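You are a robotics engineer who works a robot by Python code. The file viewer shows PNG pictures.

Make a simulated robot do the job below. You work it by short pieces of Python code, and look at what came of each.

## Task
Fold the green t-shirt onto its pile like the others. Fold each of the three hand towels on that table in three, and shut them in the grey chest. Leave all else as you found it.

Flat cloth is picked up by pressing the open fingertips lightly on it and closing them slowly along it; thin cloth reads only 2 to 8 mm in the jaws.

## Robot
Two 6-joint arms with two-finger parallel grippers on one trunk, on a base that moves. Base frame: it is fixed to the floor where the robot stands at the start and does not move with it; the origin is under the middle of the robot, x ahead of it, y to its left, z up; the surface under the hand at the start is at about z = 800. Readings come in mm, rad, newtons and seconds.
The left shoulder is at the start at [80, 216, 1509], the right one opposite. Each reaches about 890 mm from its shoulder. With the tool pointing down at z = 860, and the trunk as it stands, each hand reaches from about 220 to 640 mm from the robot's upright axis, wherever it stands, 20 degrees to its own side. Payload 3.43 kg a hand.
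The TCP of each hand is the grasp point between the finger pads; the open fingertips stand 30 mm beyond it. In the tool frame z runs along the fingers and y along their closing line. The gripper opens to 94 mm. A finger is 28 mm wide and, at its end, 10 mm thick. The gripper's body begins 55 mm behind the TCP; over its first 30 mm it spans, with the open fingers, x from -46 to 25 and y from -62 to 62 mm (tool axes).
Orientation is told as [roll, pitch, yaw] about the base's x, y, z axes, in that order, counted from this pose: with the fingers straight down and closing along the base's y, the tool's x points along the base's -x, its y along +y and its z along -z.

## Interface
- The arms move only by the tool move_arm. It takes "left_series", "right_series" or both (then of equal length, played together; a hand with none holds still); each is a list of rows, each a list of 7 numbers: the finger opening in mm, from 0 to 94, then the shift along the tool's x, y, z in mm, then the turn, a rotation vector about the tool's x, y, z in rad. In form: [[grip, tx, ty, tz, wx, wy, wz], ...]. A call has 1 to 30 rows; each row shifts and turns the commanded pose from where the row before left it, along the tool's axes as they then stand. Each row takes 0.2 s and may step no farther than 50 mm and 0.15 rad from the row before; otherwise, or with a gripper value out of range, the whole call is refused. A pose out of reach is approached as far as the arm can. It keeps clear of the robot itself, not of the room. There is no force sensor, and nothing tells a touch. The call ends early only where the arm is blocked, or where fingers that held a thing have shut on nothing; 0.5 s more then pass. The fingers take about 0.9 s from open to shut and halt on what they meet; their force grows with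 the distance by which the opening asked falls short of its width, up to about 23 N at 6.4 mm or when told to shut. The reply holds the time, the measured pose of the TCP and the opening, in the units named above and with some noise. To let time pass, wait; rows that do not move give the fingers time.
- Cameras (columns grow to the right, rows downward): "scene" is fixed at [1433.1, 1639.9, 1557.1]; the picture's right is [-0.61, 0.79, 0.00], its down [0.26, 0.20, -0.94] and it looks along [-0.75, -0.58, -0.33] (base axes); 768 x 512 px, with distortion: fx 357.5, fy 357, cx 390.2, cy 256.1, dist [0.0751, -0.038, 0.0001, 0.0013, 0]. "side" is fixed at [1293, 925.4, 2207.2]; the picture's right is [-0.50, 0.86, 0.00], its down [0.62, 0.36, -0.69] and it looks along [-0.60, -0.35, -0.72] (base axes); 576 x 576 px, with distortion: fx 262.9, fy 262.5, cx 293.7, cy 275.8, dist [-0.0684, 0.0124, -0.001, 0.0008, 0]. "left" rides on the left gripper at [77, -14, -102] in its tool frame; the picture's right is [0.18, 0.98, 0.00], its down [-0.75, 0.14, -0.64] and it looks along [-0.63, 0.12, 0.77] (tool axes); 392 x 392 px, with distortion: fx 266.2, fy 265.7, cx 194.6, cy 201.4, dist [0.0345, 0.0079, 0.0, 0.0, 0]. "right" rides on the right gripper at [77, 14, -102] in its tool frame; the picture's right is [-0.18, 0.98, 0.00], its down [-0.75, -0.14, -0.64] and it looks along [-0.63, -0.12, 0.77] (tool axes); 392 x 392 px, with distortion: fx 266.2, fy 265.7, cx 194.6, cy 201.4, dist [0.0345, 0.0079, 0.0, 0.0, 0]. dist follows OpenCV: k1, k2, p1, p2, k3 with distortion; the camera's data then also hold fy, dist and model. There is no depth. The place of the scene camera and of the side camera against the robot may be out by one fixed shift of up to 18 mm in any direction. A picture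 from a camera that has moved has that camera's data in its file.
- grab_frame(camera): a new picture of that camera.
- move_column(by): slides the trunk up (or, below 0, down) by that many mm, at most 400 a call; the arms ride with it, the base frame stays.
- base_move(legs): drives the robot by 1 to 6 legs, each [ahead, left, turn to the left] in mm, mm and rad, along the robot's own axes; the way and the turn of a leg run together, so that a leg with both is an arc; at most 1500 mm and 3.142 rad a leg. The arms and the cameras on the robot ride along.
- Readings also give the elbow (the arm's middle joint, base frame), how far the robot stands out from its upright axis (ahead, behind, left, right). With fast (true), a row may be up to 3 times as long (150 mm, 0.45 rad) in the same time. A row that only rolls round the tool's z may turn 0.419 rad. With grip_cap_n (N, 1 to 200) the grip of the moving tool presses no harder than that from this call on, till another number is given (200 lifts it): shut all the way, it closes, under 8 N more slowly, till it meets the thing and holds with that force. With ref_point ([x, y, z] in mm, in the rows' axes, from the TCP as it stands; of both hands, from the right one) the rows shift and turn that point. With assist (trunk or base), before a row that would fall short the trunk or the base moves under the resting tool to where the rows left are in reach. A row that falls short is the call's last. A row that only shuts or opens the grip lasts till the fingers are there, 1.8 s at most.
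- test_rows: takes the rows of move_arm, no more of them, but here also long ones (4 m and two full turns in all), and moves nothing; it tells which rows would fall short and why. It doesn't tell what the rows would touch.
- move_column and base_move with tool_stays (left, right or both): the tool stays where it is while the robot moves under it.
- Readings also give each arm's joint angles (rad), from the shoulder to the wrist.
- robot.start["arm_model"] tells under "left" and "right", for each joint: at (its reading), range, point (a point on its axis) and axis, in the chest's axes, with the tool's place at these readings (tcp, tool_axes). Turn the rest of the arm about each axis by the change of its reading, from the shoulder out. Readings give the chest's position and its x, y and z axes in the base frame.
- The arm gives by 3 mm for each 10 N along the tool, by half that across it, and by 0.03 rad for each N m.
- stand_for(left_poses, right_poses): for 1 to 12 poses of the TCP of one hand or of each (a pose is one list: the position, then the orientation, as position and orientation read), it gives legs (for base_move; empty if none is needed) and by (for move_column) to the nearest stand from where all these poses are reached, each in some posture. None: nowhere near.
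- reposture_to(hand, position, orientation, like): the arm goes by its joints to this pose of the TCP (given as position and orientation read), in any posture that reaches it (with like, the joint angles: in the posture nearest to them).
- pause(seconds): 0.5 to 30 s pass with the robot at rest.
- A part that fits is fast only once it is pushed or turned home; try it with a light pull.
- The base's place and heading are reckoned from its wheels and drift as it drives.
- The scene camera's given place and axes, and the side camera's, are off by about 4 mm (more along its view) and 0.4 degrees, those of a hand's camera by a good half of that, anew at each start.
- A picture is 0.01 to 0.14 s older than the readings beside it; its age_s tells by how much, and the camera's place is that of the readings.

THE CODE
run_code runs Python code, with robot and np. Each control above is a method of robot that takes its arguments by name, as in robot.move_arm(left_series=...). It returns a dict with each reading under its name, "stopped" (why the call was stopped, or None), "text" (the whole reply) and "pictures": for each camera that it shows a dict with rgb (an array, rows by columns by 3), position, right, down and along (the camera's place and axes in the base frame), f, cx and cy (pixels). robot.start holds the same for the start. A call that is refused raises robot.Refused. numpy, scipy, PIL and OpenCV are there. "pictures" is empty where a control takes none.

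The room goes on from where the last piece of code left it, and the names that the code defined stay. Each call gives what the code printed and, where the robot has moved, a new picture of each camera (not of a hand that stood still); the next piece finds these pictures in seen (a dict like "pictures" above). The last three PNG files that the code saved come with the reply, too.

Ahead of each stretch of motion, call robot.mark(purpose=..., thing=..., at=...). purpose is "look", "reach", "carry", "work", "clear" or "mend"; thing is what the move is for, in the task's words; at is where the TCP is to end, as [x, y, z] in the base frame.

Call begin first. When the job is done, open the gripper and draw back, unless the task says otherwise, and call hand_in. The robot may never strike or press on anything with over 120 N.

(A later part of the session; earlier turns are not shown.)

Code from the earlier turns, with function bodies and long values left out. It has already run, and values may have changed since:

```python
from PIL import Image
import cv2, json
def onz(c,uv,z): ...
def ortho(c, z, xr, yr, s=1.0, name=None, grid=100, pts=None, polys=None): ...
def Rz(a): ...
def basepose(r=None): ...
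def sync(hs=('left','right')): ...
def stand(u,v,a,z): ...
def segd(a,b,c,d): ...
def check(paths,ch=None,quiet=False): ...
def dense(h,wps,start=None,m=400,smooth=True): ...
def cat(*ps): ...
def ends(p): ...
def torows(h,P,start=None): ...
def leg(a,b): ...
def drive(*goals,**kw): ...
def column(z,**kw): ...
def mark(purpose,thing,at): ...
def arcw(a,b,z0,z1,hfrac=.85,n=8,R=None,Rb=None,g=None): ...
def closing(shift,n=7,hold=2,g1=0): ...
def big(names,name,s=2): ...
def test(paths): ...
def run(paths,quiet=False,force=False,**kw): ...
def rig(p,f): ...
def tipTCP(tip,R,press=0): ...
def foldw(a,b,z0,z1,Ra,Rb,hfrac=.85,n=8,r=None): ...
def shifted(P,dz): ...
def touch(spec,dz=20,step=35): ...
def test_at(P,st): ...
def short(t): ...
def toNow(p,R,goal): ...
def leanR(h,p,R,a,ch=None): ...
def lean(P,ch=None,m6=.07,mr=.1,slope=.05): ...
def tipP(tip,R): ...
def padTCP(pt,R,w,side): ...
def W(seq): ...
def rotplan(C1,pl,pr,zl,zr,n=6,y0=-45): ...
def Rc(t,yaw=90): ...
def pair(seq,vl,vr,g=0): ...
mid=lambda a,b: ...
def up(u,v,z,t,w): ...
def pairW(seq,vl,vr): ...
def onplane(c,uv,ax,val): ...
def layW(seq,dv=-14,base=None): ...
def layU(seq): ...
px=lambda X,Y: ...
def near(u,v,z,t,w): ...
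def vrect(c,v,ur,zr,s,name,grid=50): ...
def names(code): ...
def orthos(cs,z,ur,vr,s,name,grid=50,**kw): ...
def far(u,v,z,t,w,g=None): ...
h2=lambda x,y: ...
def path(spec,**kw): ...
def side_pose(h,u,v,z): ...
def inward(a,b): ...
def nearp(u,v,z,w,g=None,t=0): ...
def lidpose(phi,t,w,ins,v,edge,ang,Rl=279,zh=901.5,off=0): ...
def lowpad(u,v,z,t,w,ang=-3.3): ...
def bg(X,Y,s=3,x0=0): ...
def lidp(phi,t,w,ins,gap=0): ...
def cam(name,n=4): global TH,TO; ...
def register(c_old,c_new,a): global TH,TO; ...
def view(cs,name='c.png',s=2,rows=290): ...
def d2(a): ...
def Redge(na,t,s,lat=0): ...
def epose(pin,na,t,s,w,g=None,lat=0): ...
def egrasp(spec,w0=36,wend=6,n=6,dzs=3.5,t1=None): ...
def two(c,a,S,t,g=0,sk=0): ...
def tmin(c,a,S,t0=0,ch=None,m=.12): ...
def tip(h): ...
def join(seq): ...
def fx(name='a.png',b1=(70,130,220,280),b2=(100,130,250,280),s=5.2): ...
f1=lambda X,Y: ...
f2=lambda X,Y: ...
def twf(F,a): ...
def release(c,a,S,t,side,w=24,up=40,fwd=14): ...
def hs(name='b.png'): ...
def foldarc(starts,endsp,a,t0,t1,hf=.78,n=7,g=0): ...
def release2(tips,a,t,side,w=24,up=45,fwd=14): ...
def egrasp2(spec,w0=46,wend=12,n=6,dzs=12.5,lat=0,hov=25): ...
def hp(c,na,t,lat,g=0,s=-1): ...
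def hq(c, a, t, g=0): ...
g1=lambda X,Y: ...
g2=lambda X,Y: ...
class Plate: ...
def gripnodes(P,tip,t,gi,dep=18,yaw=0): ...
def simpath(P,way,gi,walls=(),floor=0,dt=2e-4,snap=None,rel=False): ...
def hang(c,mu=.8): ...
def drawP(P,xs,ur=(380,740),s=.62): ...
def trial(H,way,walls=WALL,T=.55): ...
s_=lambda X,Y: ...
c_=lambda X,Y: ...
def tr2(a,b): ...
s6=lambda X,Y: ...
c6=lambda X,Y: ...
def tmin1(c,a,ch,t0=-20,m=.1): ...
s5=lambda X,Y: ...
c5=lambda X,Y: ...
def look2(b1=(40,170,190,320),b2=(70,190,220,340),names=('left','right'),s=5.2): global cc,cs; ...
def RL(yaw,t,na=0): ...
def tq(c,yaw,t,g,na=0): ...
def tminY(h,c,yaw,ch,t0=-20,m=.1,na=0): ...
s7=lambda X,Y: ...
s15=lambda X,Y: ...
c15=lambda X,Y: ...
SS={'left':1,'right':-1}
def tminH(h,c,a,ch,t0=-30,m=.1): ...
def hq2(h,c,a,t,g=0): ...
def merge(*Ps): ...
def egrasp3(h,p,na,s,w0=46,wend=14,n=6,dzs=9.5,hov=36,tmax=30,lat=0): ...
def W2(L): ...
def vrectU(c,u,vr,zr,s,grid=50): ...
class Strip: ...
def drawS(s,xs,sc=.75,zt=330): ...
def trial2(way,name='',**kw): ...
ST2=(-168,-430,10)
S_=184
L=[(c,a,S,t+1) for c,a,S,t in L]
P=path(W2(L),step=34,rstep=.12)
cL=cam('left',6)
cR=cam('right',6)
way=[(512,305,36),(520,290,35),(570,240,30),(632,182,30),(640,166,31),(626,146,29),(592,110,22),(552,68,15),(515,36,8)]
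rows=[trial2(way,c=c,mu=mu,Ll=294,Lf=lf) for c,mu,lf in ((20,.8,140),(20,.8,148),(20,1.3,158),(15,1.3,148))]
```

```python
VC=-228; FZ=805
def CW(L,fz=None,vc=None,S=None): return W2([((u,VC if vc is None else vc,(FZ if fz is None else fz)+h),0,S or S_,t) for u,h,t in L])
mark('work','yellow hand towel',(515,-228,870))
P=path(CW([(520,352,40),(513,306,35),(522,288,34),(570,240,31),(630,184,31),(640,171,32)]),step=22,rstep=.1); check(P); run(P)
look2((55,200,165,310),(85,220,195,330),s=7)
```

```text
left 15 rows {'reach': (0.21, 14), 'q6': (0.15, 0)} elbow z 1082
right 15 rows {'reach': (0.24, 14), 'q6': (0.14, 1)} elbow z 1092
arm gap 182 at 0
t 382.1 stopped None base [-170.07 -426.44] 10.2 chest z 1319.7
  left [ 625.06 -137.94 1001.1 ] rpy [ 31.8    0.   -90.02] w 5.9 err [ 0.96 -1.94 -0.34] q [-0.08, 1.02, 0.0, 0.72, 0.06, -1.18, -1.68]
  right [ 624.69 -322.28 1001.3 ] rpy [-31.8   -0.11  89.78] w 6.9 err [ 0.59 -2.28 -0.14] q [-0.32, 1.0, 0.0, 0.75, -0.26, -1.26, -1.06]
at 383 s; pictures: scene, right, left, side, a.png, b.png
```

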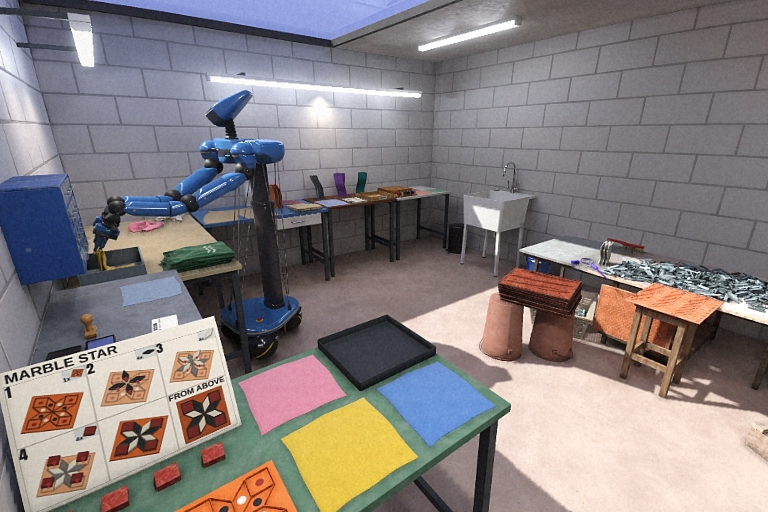

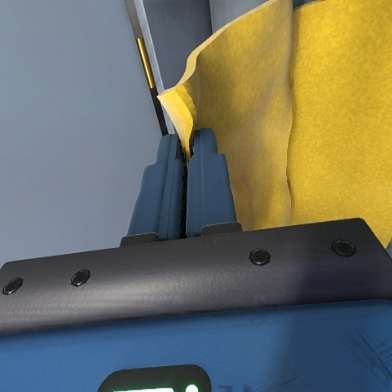

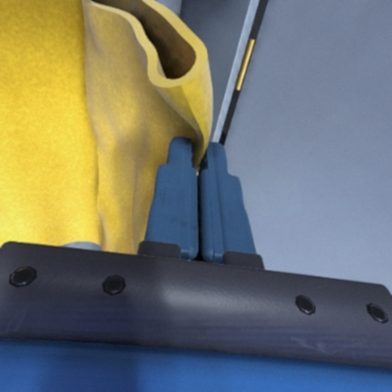

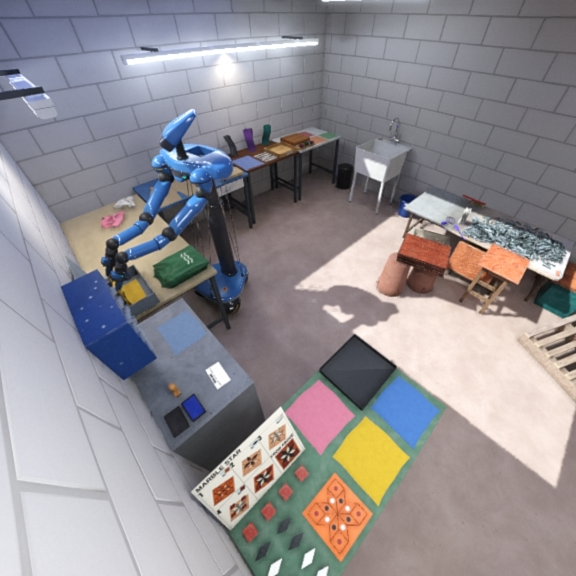

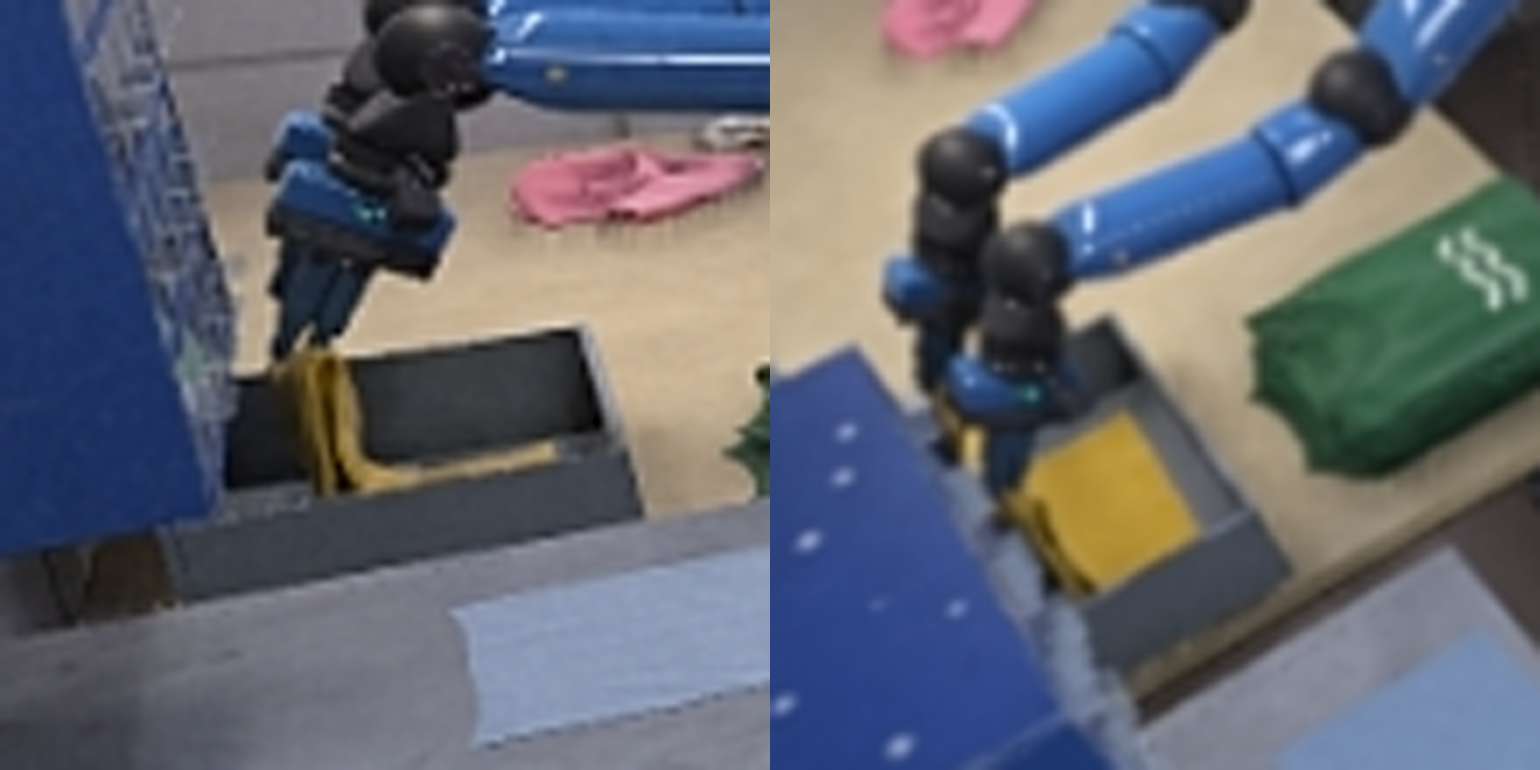

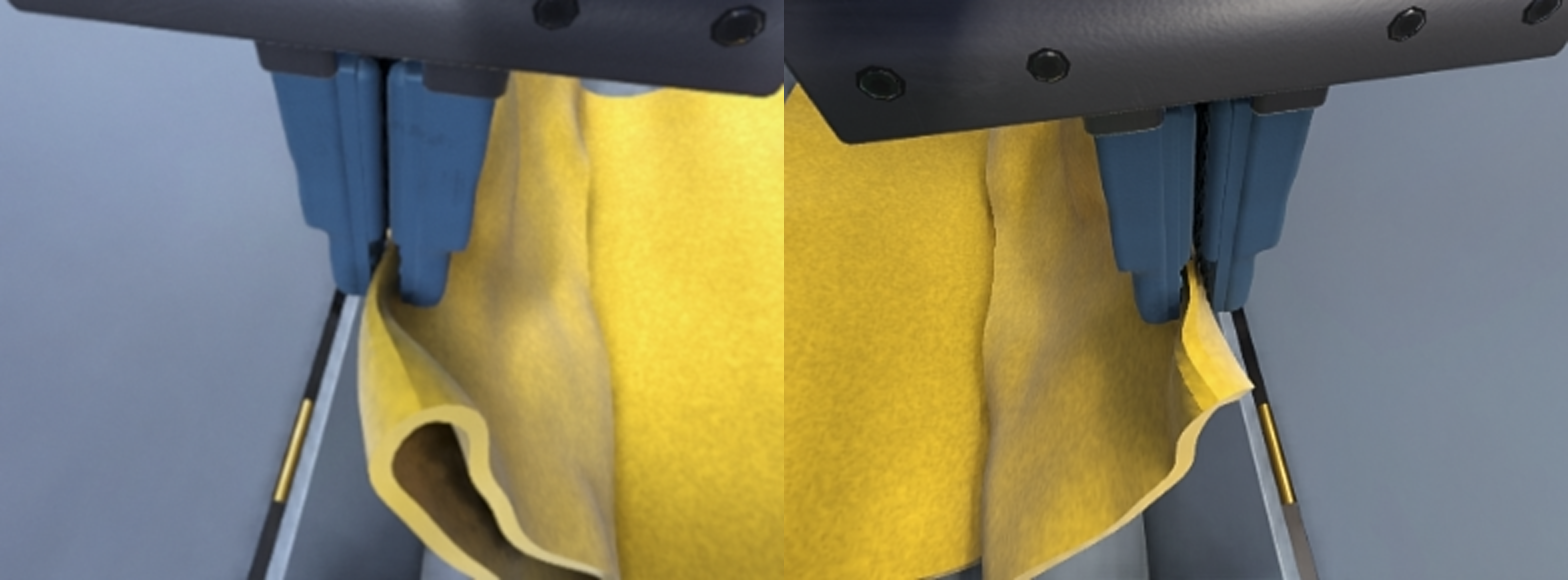

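```python
cc=cam('side',12); ortho(cc,807,(420,740),(-450,0),2.2,'c.png',50)
P=path(CW([(620,151,29),(586,114,22),(552,74,16)]),step=16,rstep=.1); check(P); run(P)
look2((55,200,165,310),(85,220,195,330),s=7)
```

```text
left 9 rows {'reach': (0.24, 0)} elbow z 1110
right 9 rows {'reach': (0.25, 0)} elbow z 1113
arm gap 183 at 8
t 384.8 stopped None base [-170.07 -426.44] 10.2 chest z 1319.7
  left [ 544.48 -138.04  907.6 ] rpy [ 16.1    0.   -90.02] w 5.9 err [ 0.75 -2.04 -0.24] q [-0.07, 0.86, 0.0, 0.81, 0.03, -1.39, -1.68]
  right [ 544.58 -322.55  907.5 ] rpy [-15.81  -0.29  89.78] w 6.9 err [ 0.85 -2.55 -0.34] q [-0.34, 0.86, 0.0, 0.8, -0.13, -1.42, -1.05]
at 385 s; pictures: scene, right, left, side, c.png, a.png, b.png
```

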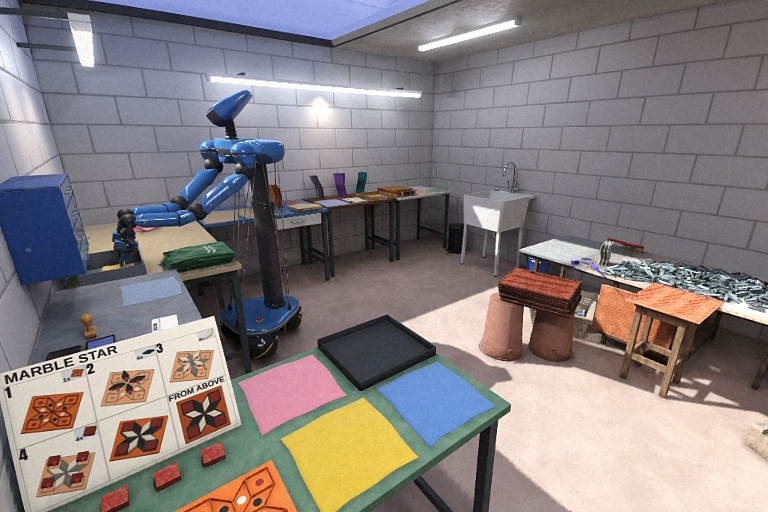

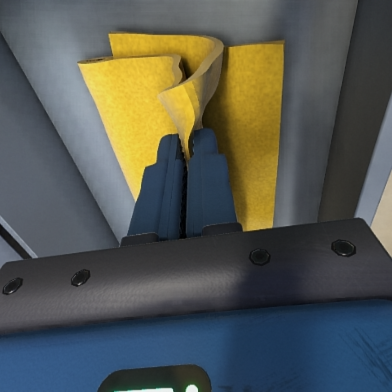

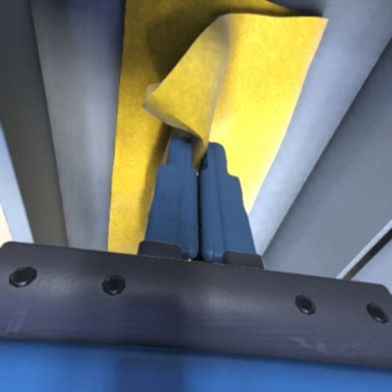

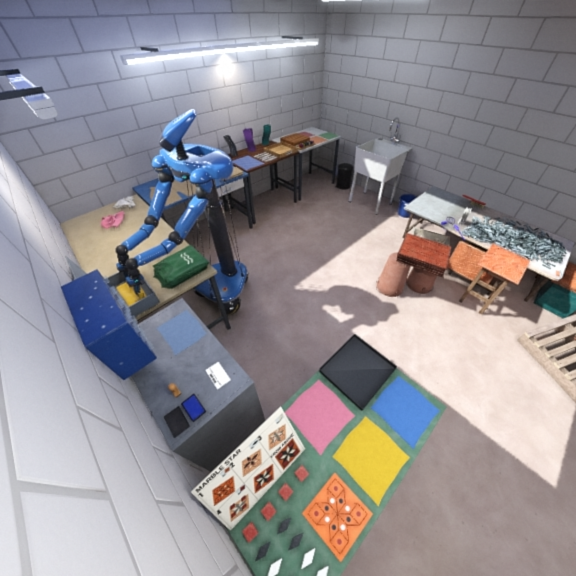

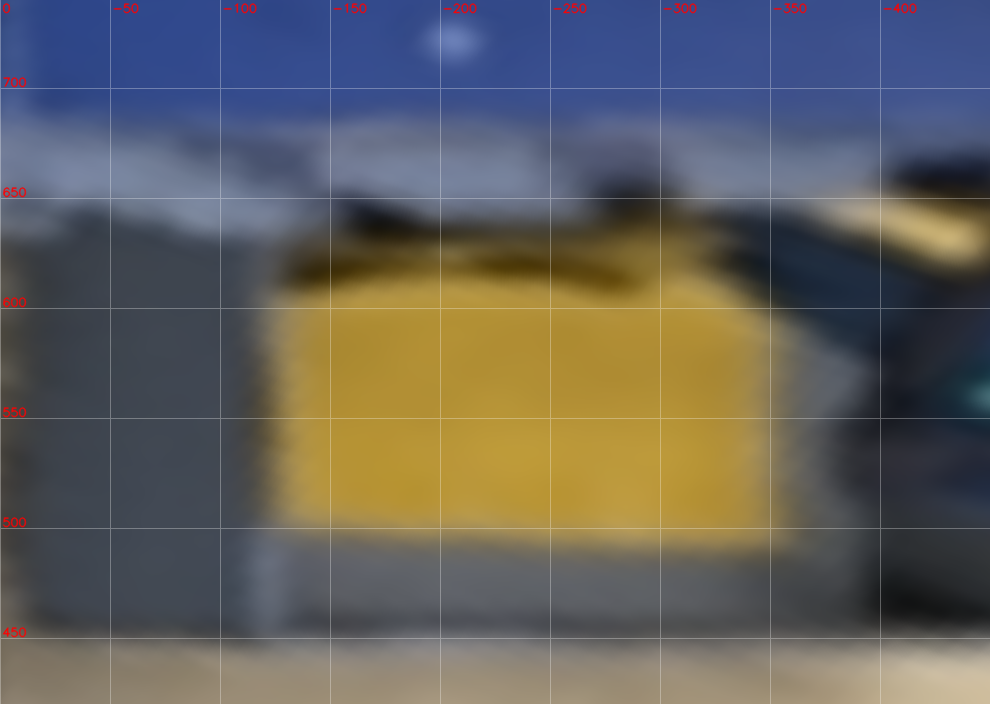

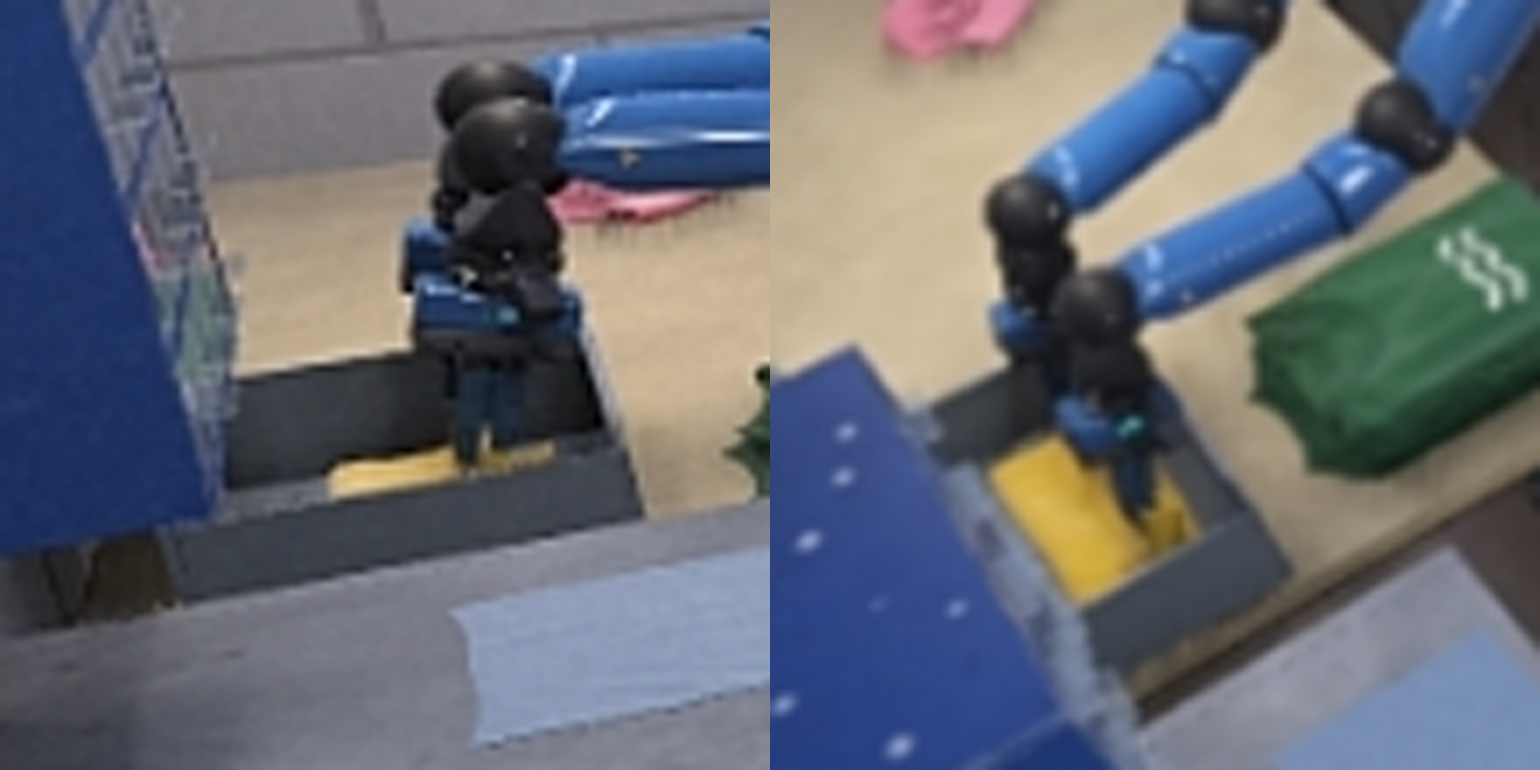

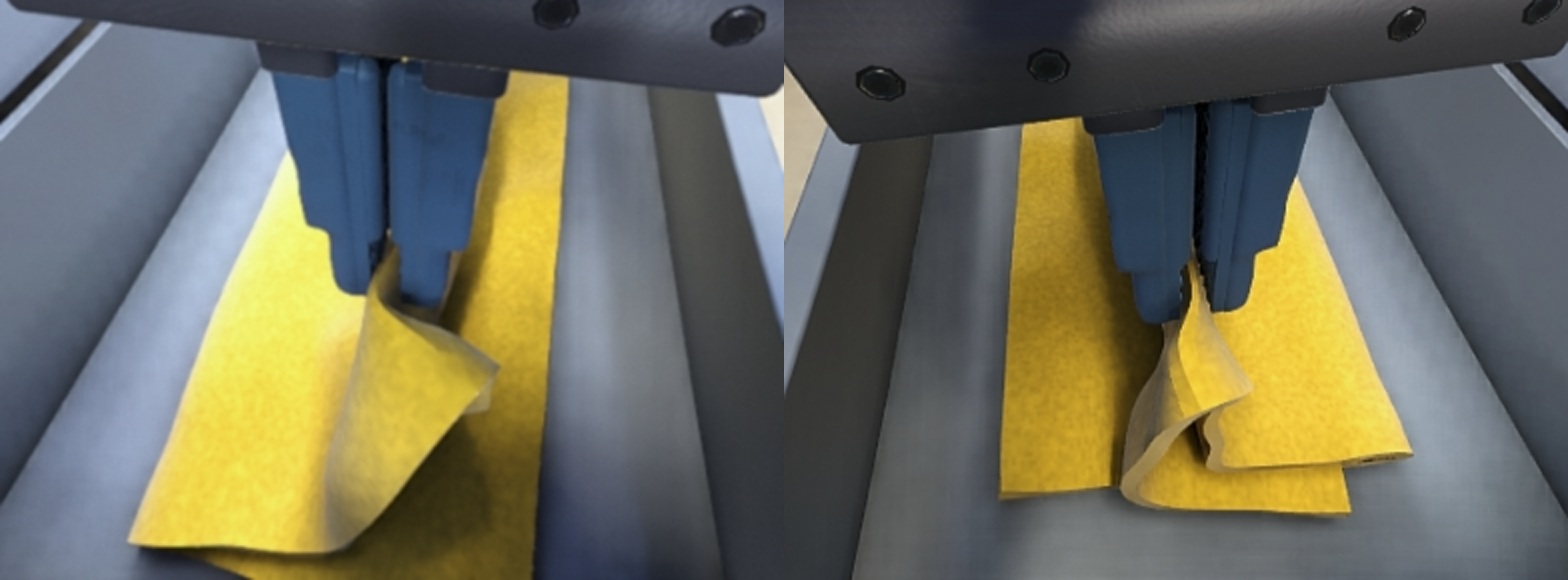

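```python
cL=cam('left',6); cR=cam('right',6); orthos([cL,cR],812,(450,730),(-410,-40),2.1,'c.png',50)
```

```text
at 385 s; pictures: c.png
```

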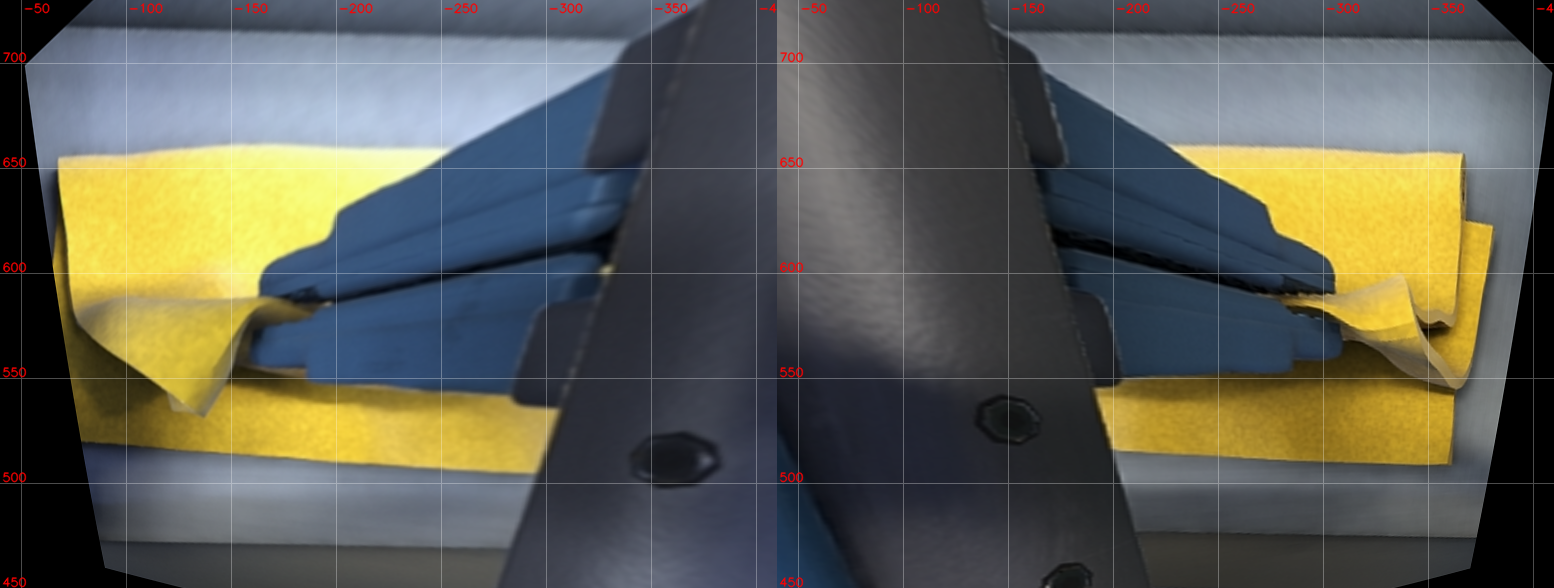

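```python
def CWg(L,fz=None,vc=None,S=None):
    return {h:[two((u,VC if vc is None else vc,(FZ if fz is None else fz)+z),0,S or S_,t,g)[h] for u,z,t,g in L] for h in SS}
P=path(CW([(526,48,11),(506,29,8)]),step=14,rstep=.1)
O=CWg([(506,29,8,14),(506,30,8,22),(506,31,8,22)])
U=path(CWg([(509,48,8,22),(516,90,10,26),(520,135,12,30)]),starts=ends(O),step=26)
P=cat(P,O,U); check(P); run(P)
look2((55,200,165,310),(85,220,195,330),s=7)
cL=cam('left',6); cR=cam('right',6); orthos([cL,cR],815,(450,730),(-410,-40),2.1,'c.png',50)
```

```text
left 15 rows {'reach': (0.28, 2)} elbow z 1093
right 15 rows {'reach': (0.26, 6), 'q6': (0.29, 14)} elbow z 1098
arm gap 183 at 8
t 388.7 stopped None base [-170.07 -426.44] 10.2 chest z 1319.7
  left [ 515.07 -137.98  969.6 ] rpy [ 11.57   0.   -90.07] w 29.0 err [ 1.3  -1.98  0.26] q [-0.07, 0.83, 0.0, 1.08, 0.02, -1.7, -1.68]
  right [ 514.32 -322.13  969.  ] rpy [-12.09   0.    89.78] w 30.0 err [ 0.55 -2.13 -0.34] q [-0.35, 0.83, 0.0, 1.07, -0.11, -1.72, -1.06]
at 389 s; pictures: scene, right, left, side, a.png, b.png, c.png
```

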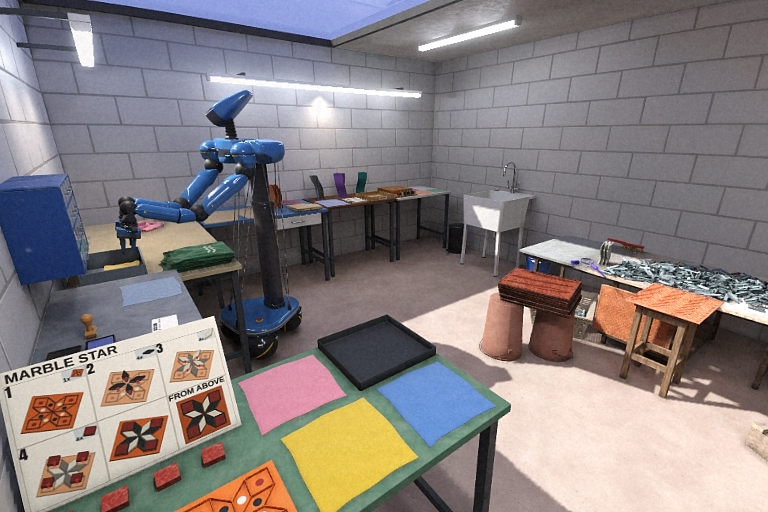

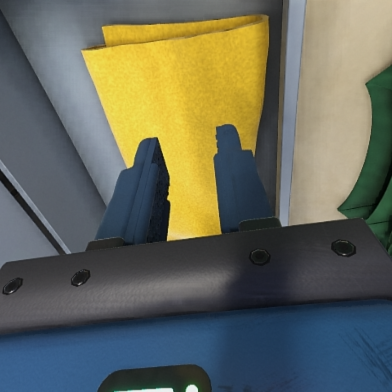

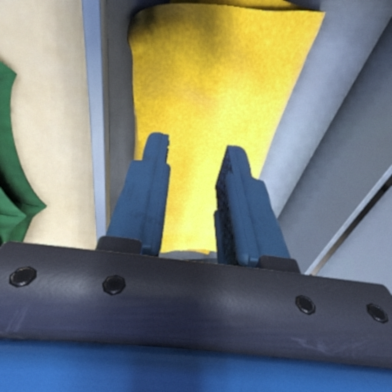

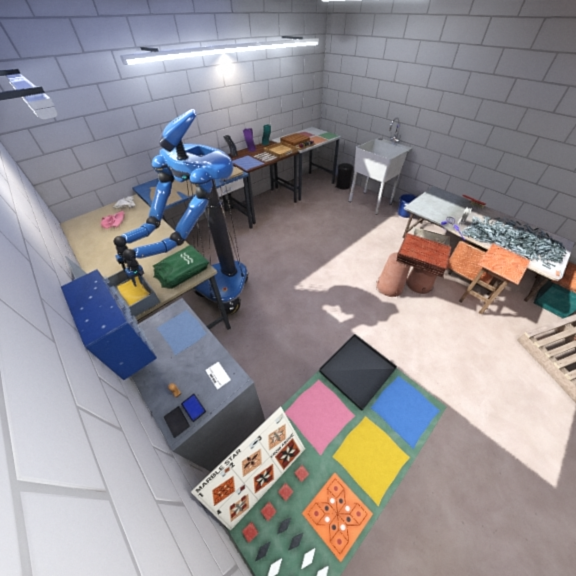

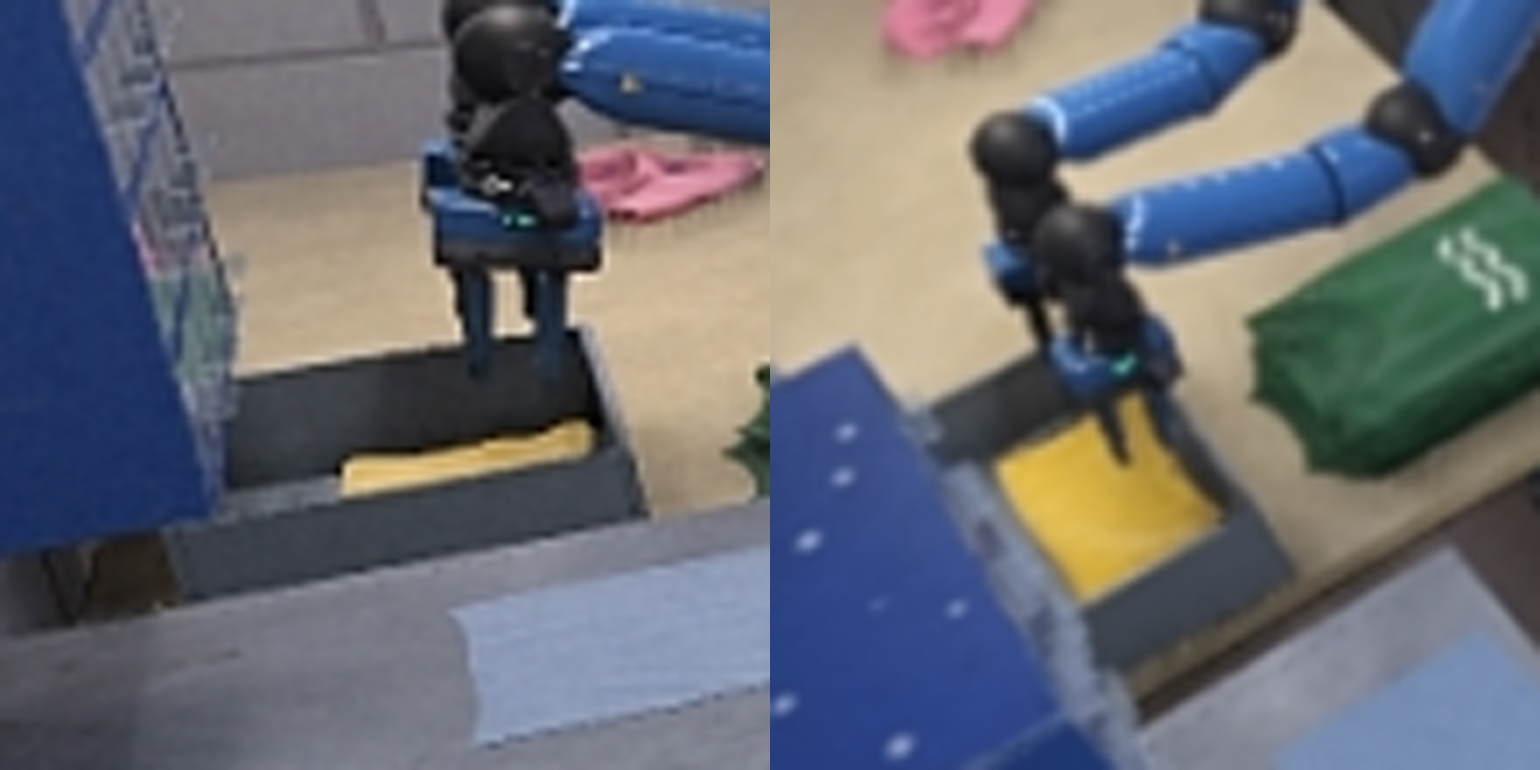

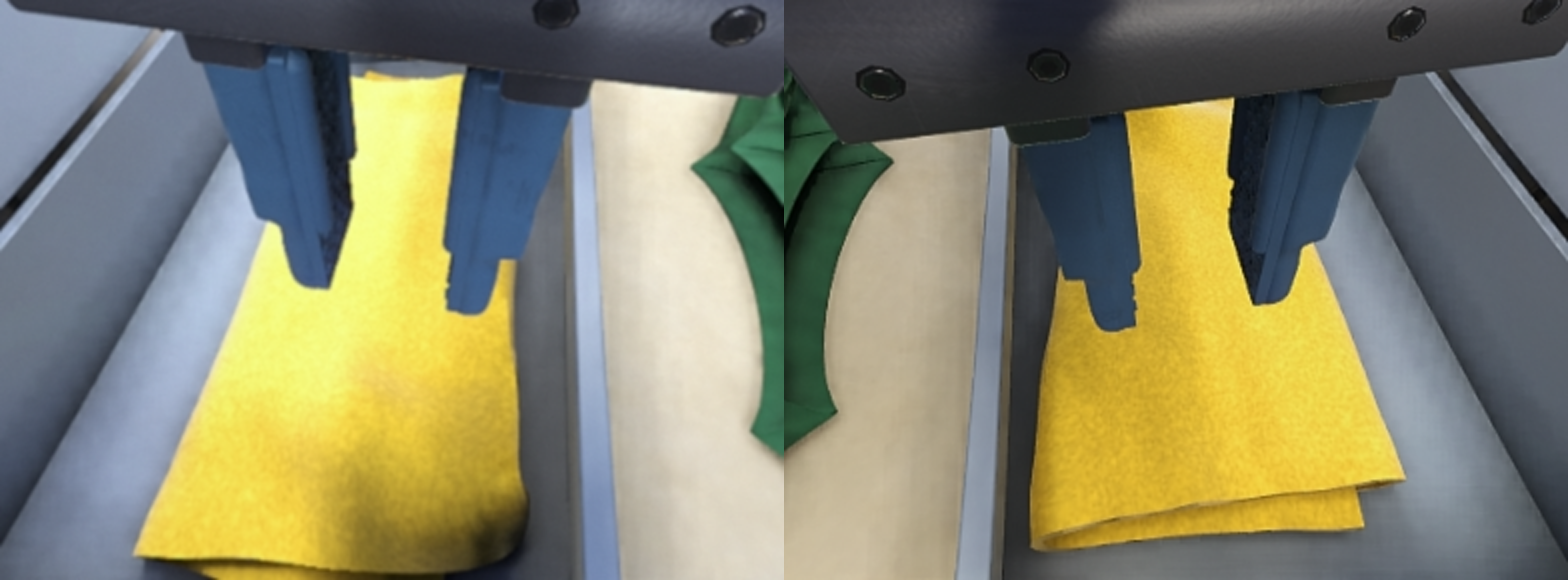

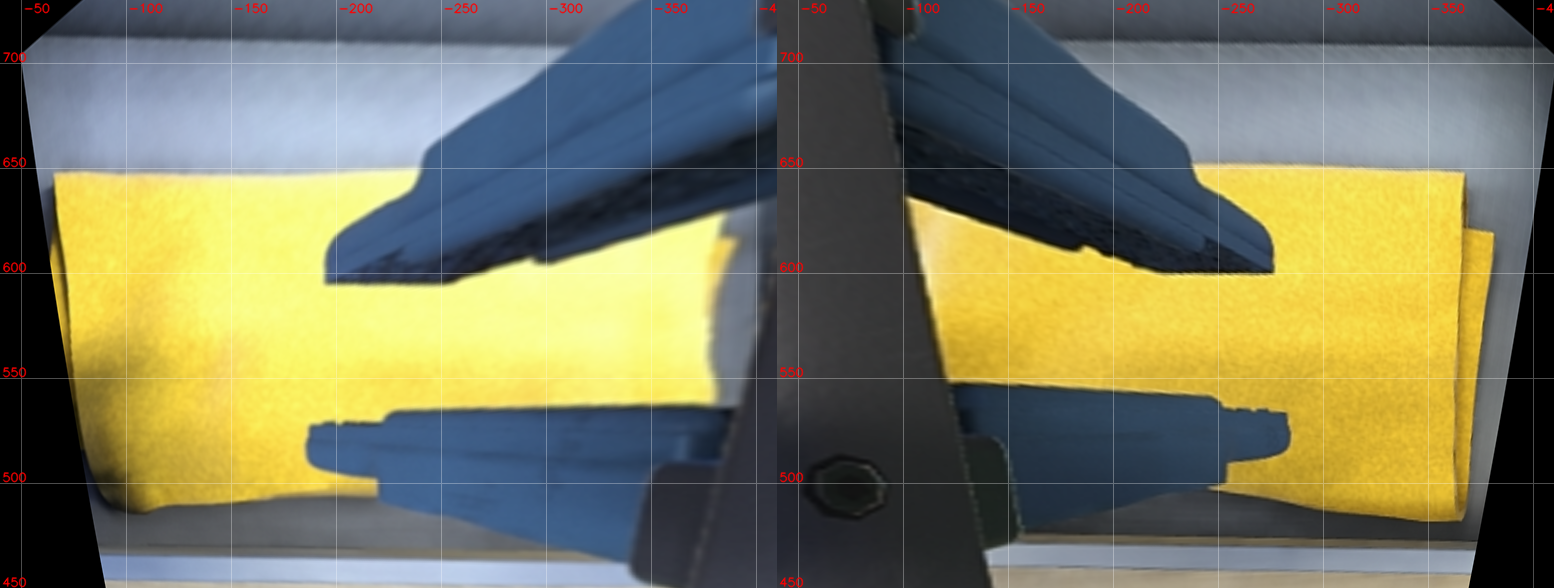

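```python
cc=cam('side',12); ortho(cc,900,(400,700),(-450,30),2,'c.png',50)
def B2(x,y,z,b=None):
    b=basepose() if b is None else (b[0],b[1],np.radians(b[2])); return np.r_[b[0],b[1],0]+Rz(b[2])@np.array([x,y,z],float)
hdg=np.degrees(basepose()[2]); STP=(-212,-850,-38)
mark('reach','pink hand towel',(310,-1280,1030))
P=path({'left':[hq2('left',B2(675,140,1010),hdg,12,36)],'right':[hq2('right',B2(705,-30,1000),hdg-6,14,34),hq2('right',B2(690,-160,1010),hdg,12,36)]},step=36)
check(P); run(P,quiet=True)
drive((-240,-640,-14),STP); sync()
cL=cam('left',6); cR=cam('right',6); view([cL,cR],'b.png',2)
orthos([cL,cR],815,(150,570),(-1480,-1080),1.9,'a.png',50)
```

```text
left 7 rows {'q6': (-0.0, 6)} elbow z 1078
right 7 rows {'q6': (0.03, 6)} elbow z 1088
arm gap 176 at 1
t 394.0 stopped None base [-210.45 -855.43] -38.1 chest z 1319.7
  left [  404.96 -1152.38  1040.  ] rpy [  12.2     0.   -128.18] w 35.0 err [0. 0. 0.] q [-0.14, 0.75, 0.0, 1.47, -0.04, -2.01, -1.45]
  right [  230.98 -1397.27  1040.3 ] rpy [-12.2    0.    52.02] w 35.0 err [0. 0. 0.] q [-0.1, 0.78, 0.0, 1.41, -0.02, -1.97, -1.48]
at 394 s; pictures: scene, right, left, side, c.png, b.png, a.png
```

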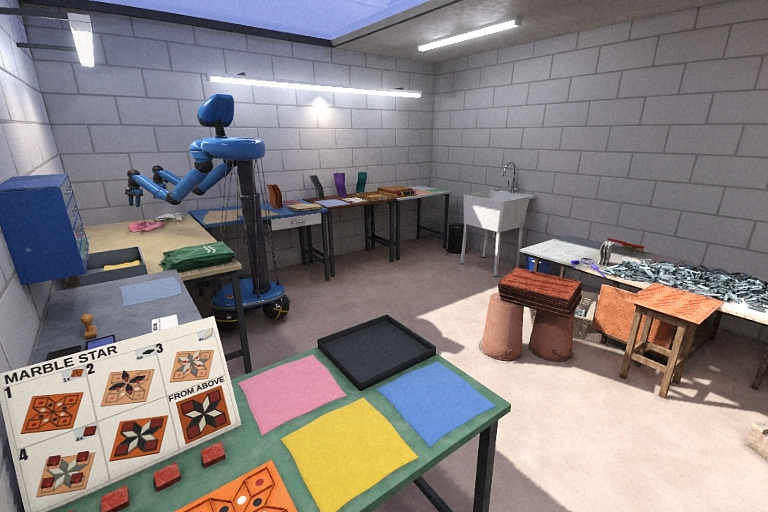

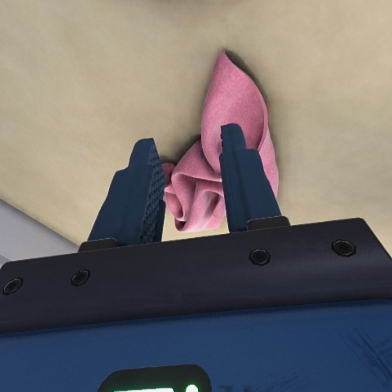

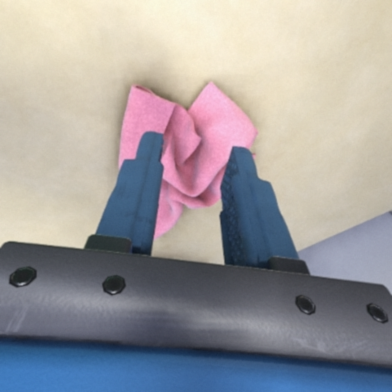

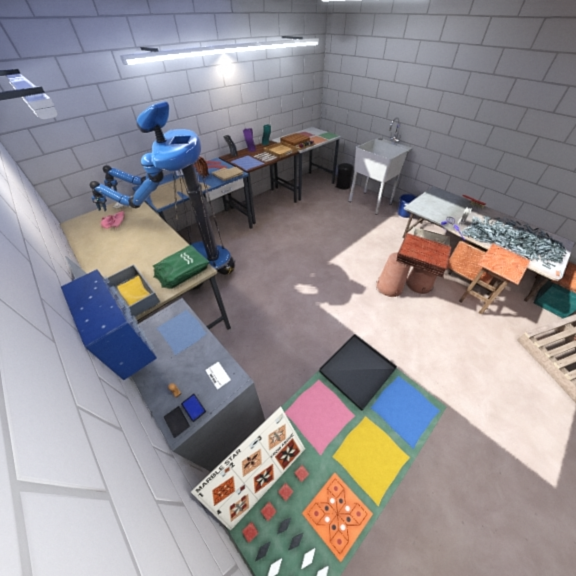

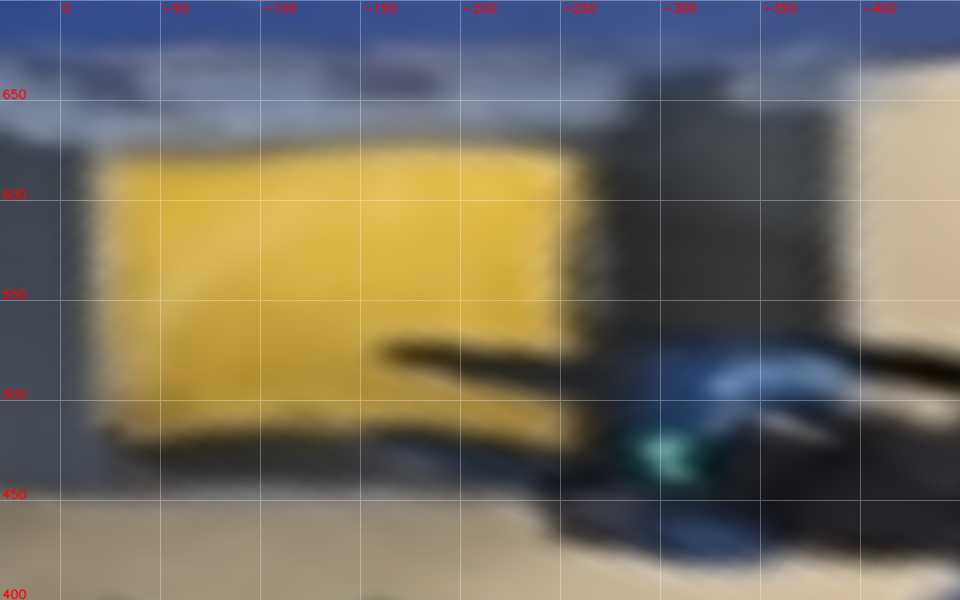

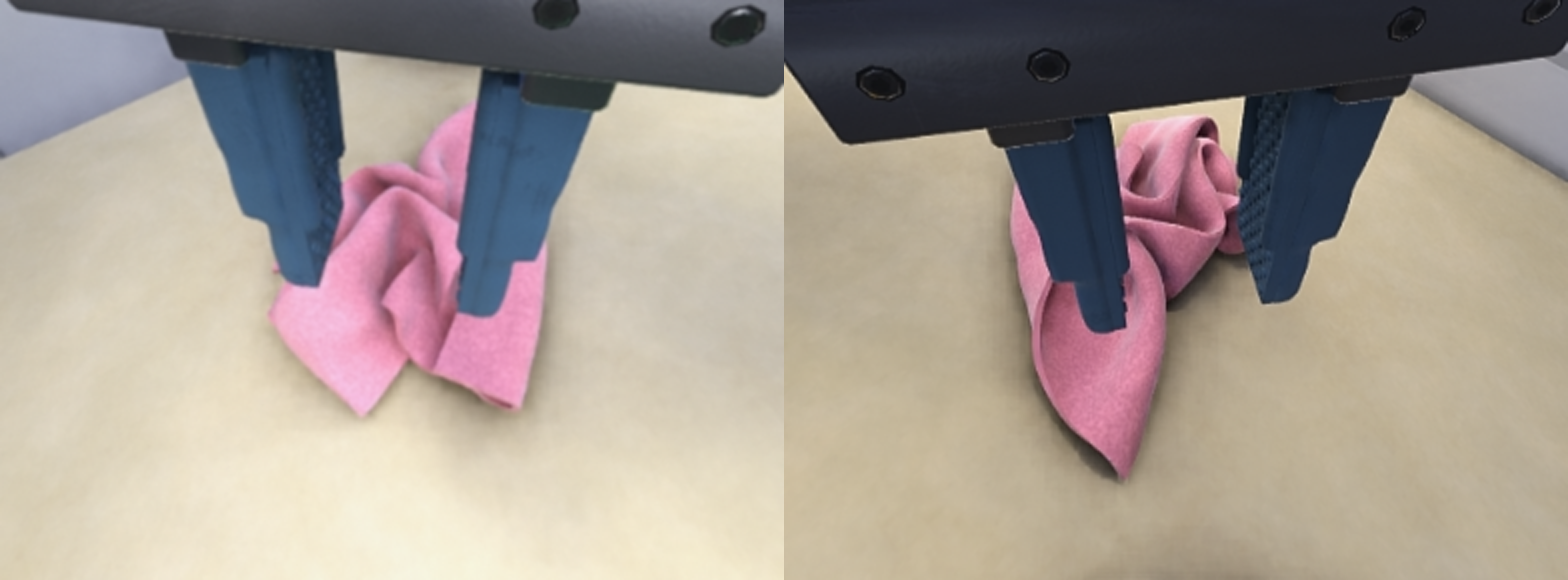

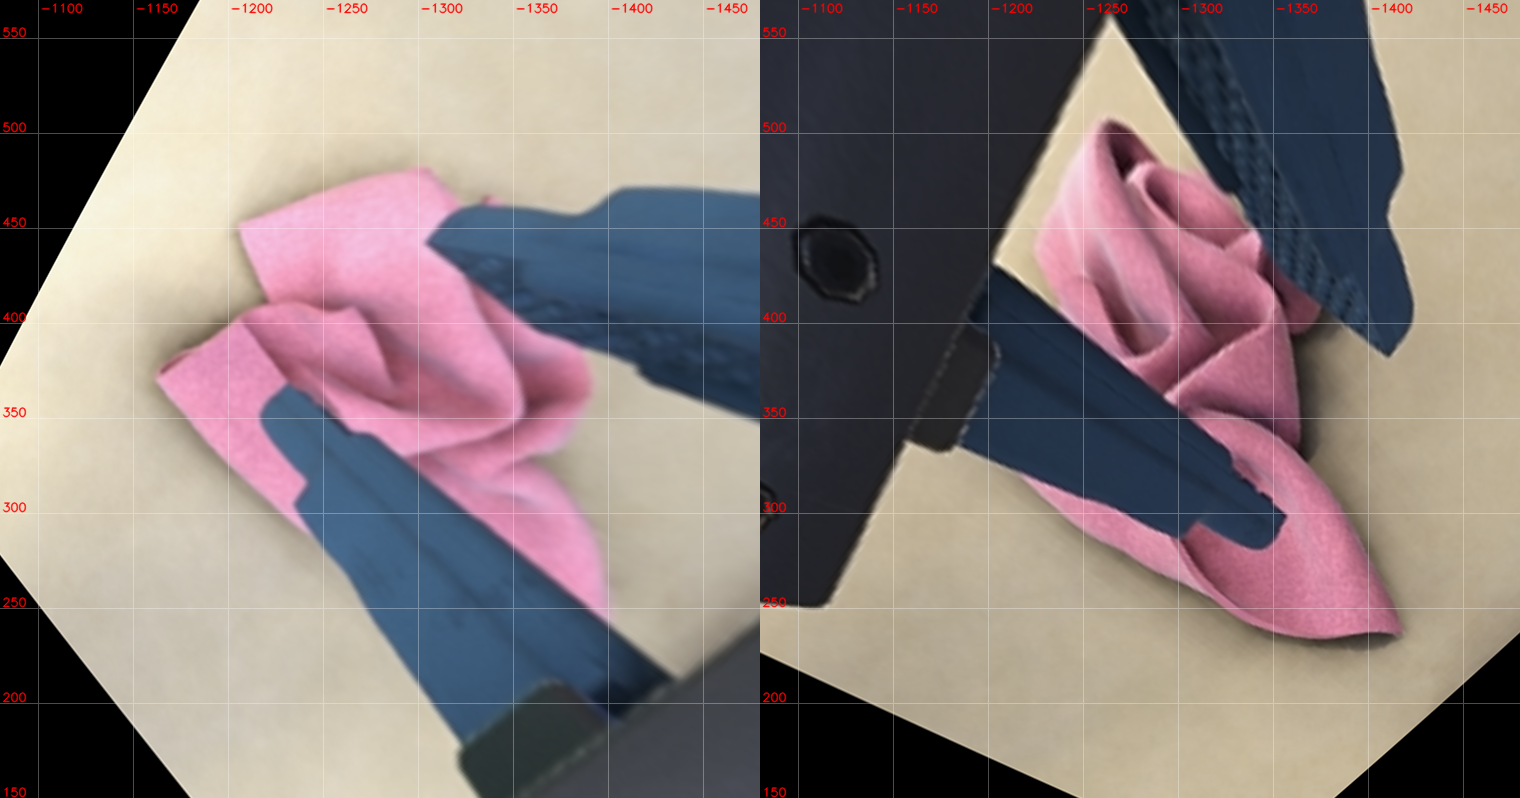

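```python
cL=cam('left',20); cR=cam('right',20)
def zoom(c,box,s,name=None,gam=1.0):
    im=cv2.resize(c['rgb'][box[1]:box[3],box[0]:box[2]],None,fx=s,fy=s,interpolation=cv2.INTER_LANCZOS4)[::-1,::-1].astype(np.float32)
    im=im+0.8*(im-cv2.GaussianBlur(im,(0,0),s*1.0)); im=(255*(np.clip(im,0,255)/255)**gam).astype(np.uint8)
    if name: Image.fromarray(im).save(name)
    return im
zoom(cL,(105,70,275,250),6,'a.png',1.4); zoom(cR,(140,40,300,245),5.4,'b.png',.85)
cs=cam('scene',24); cc=cam('side',24); fx('c.png',(122,213,170,239),(92,206,132,232),18)
```

```text
at 394 s; pictures: a.png, b.png, c.png
```

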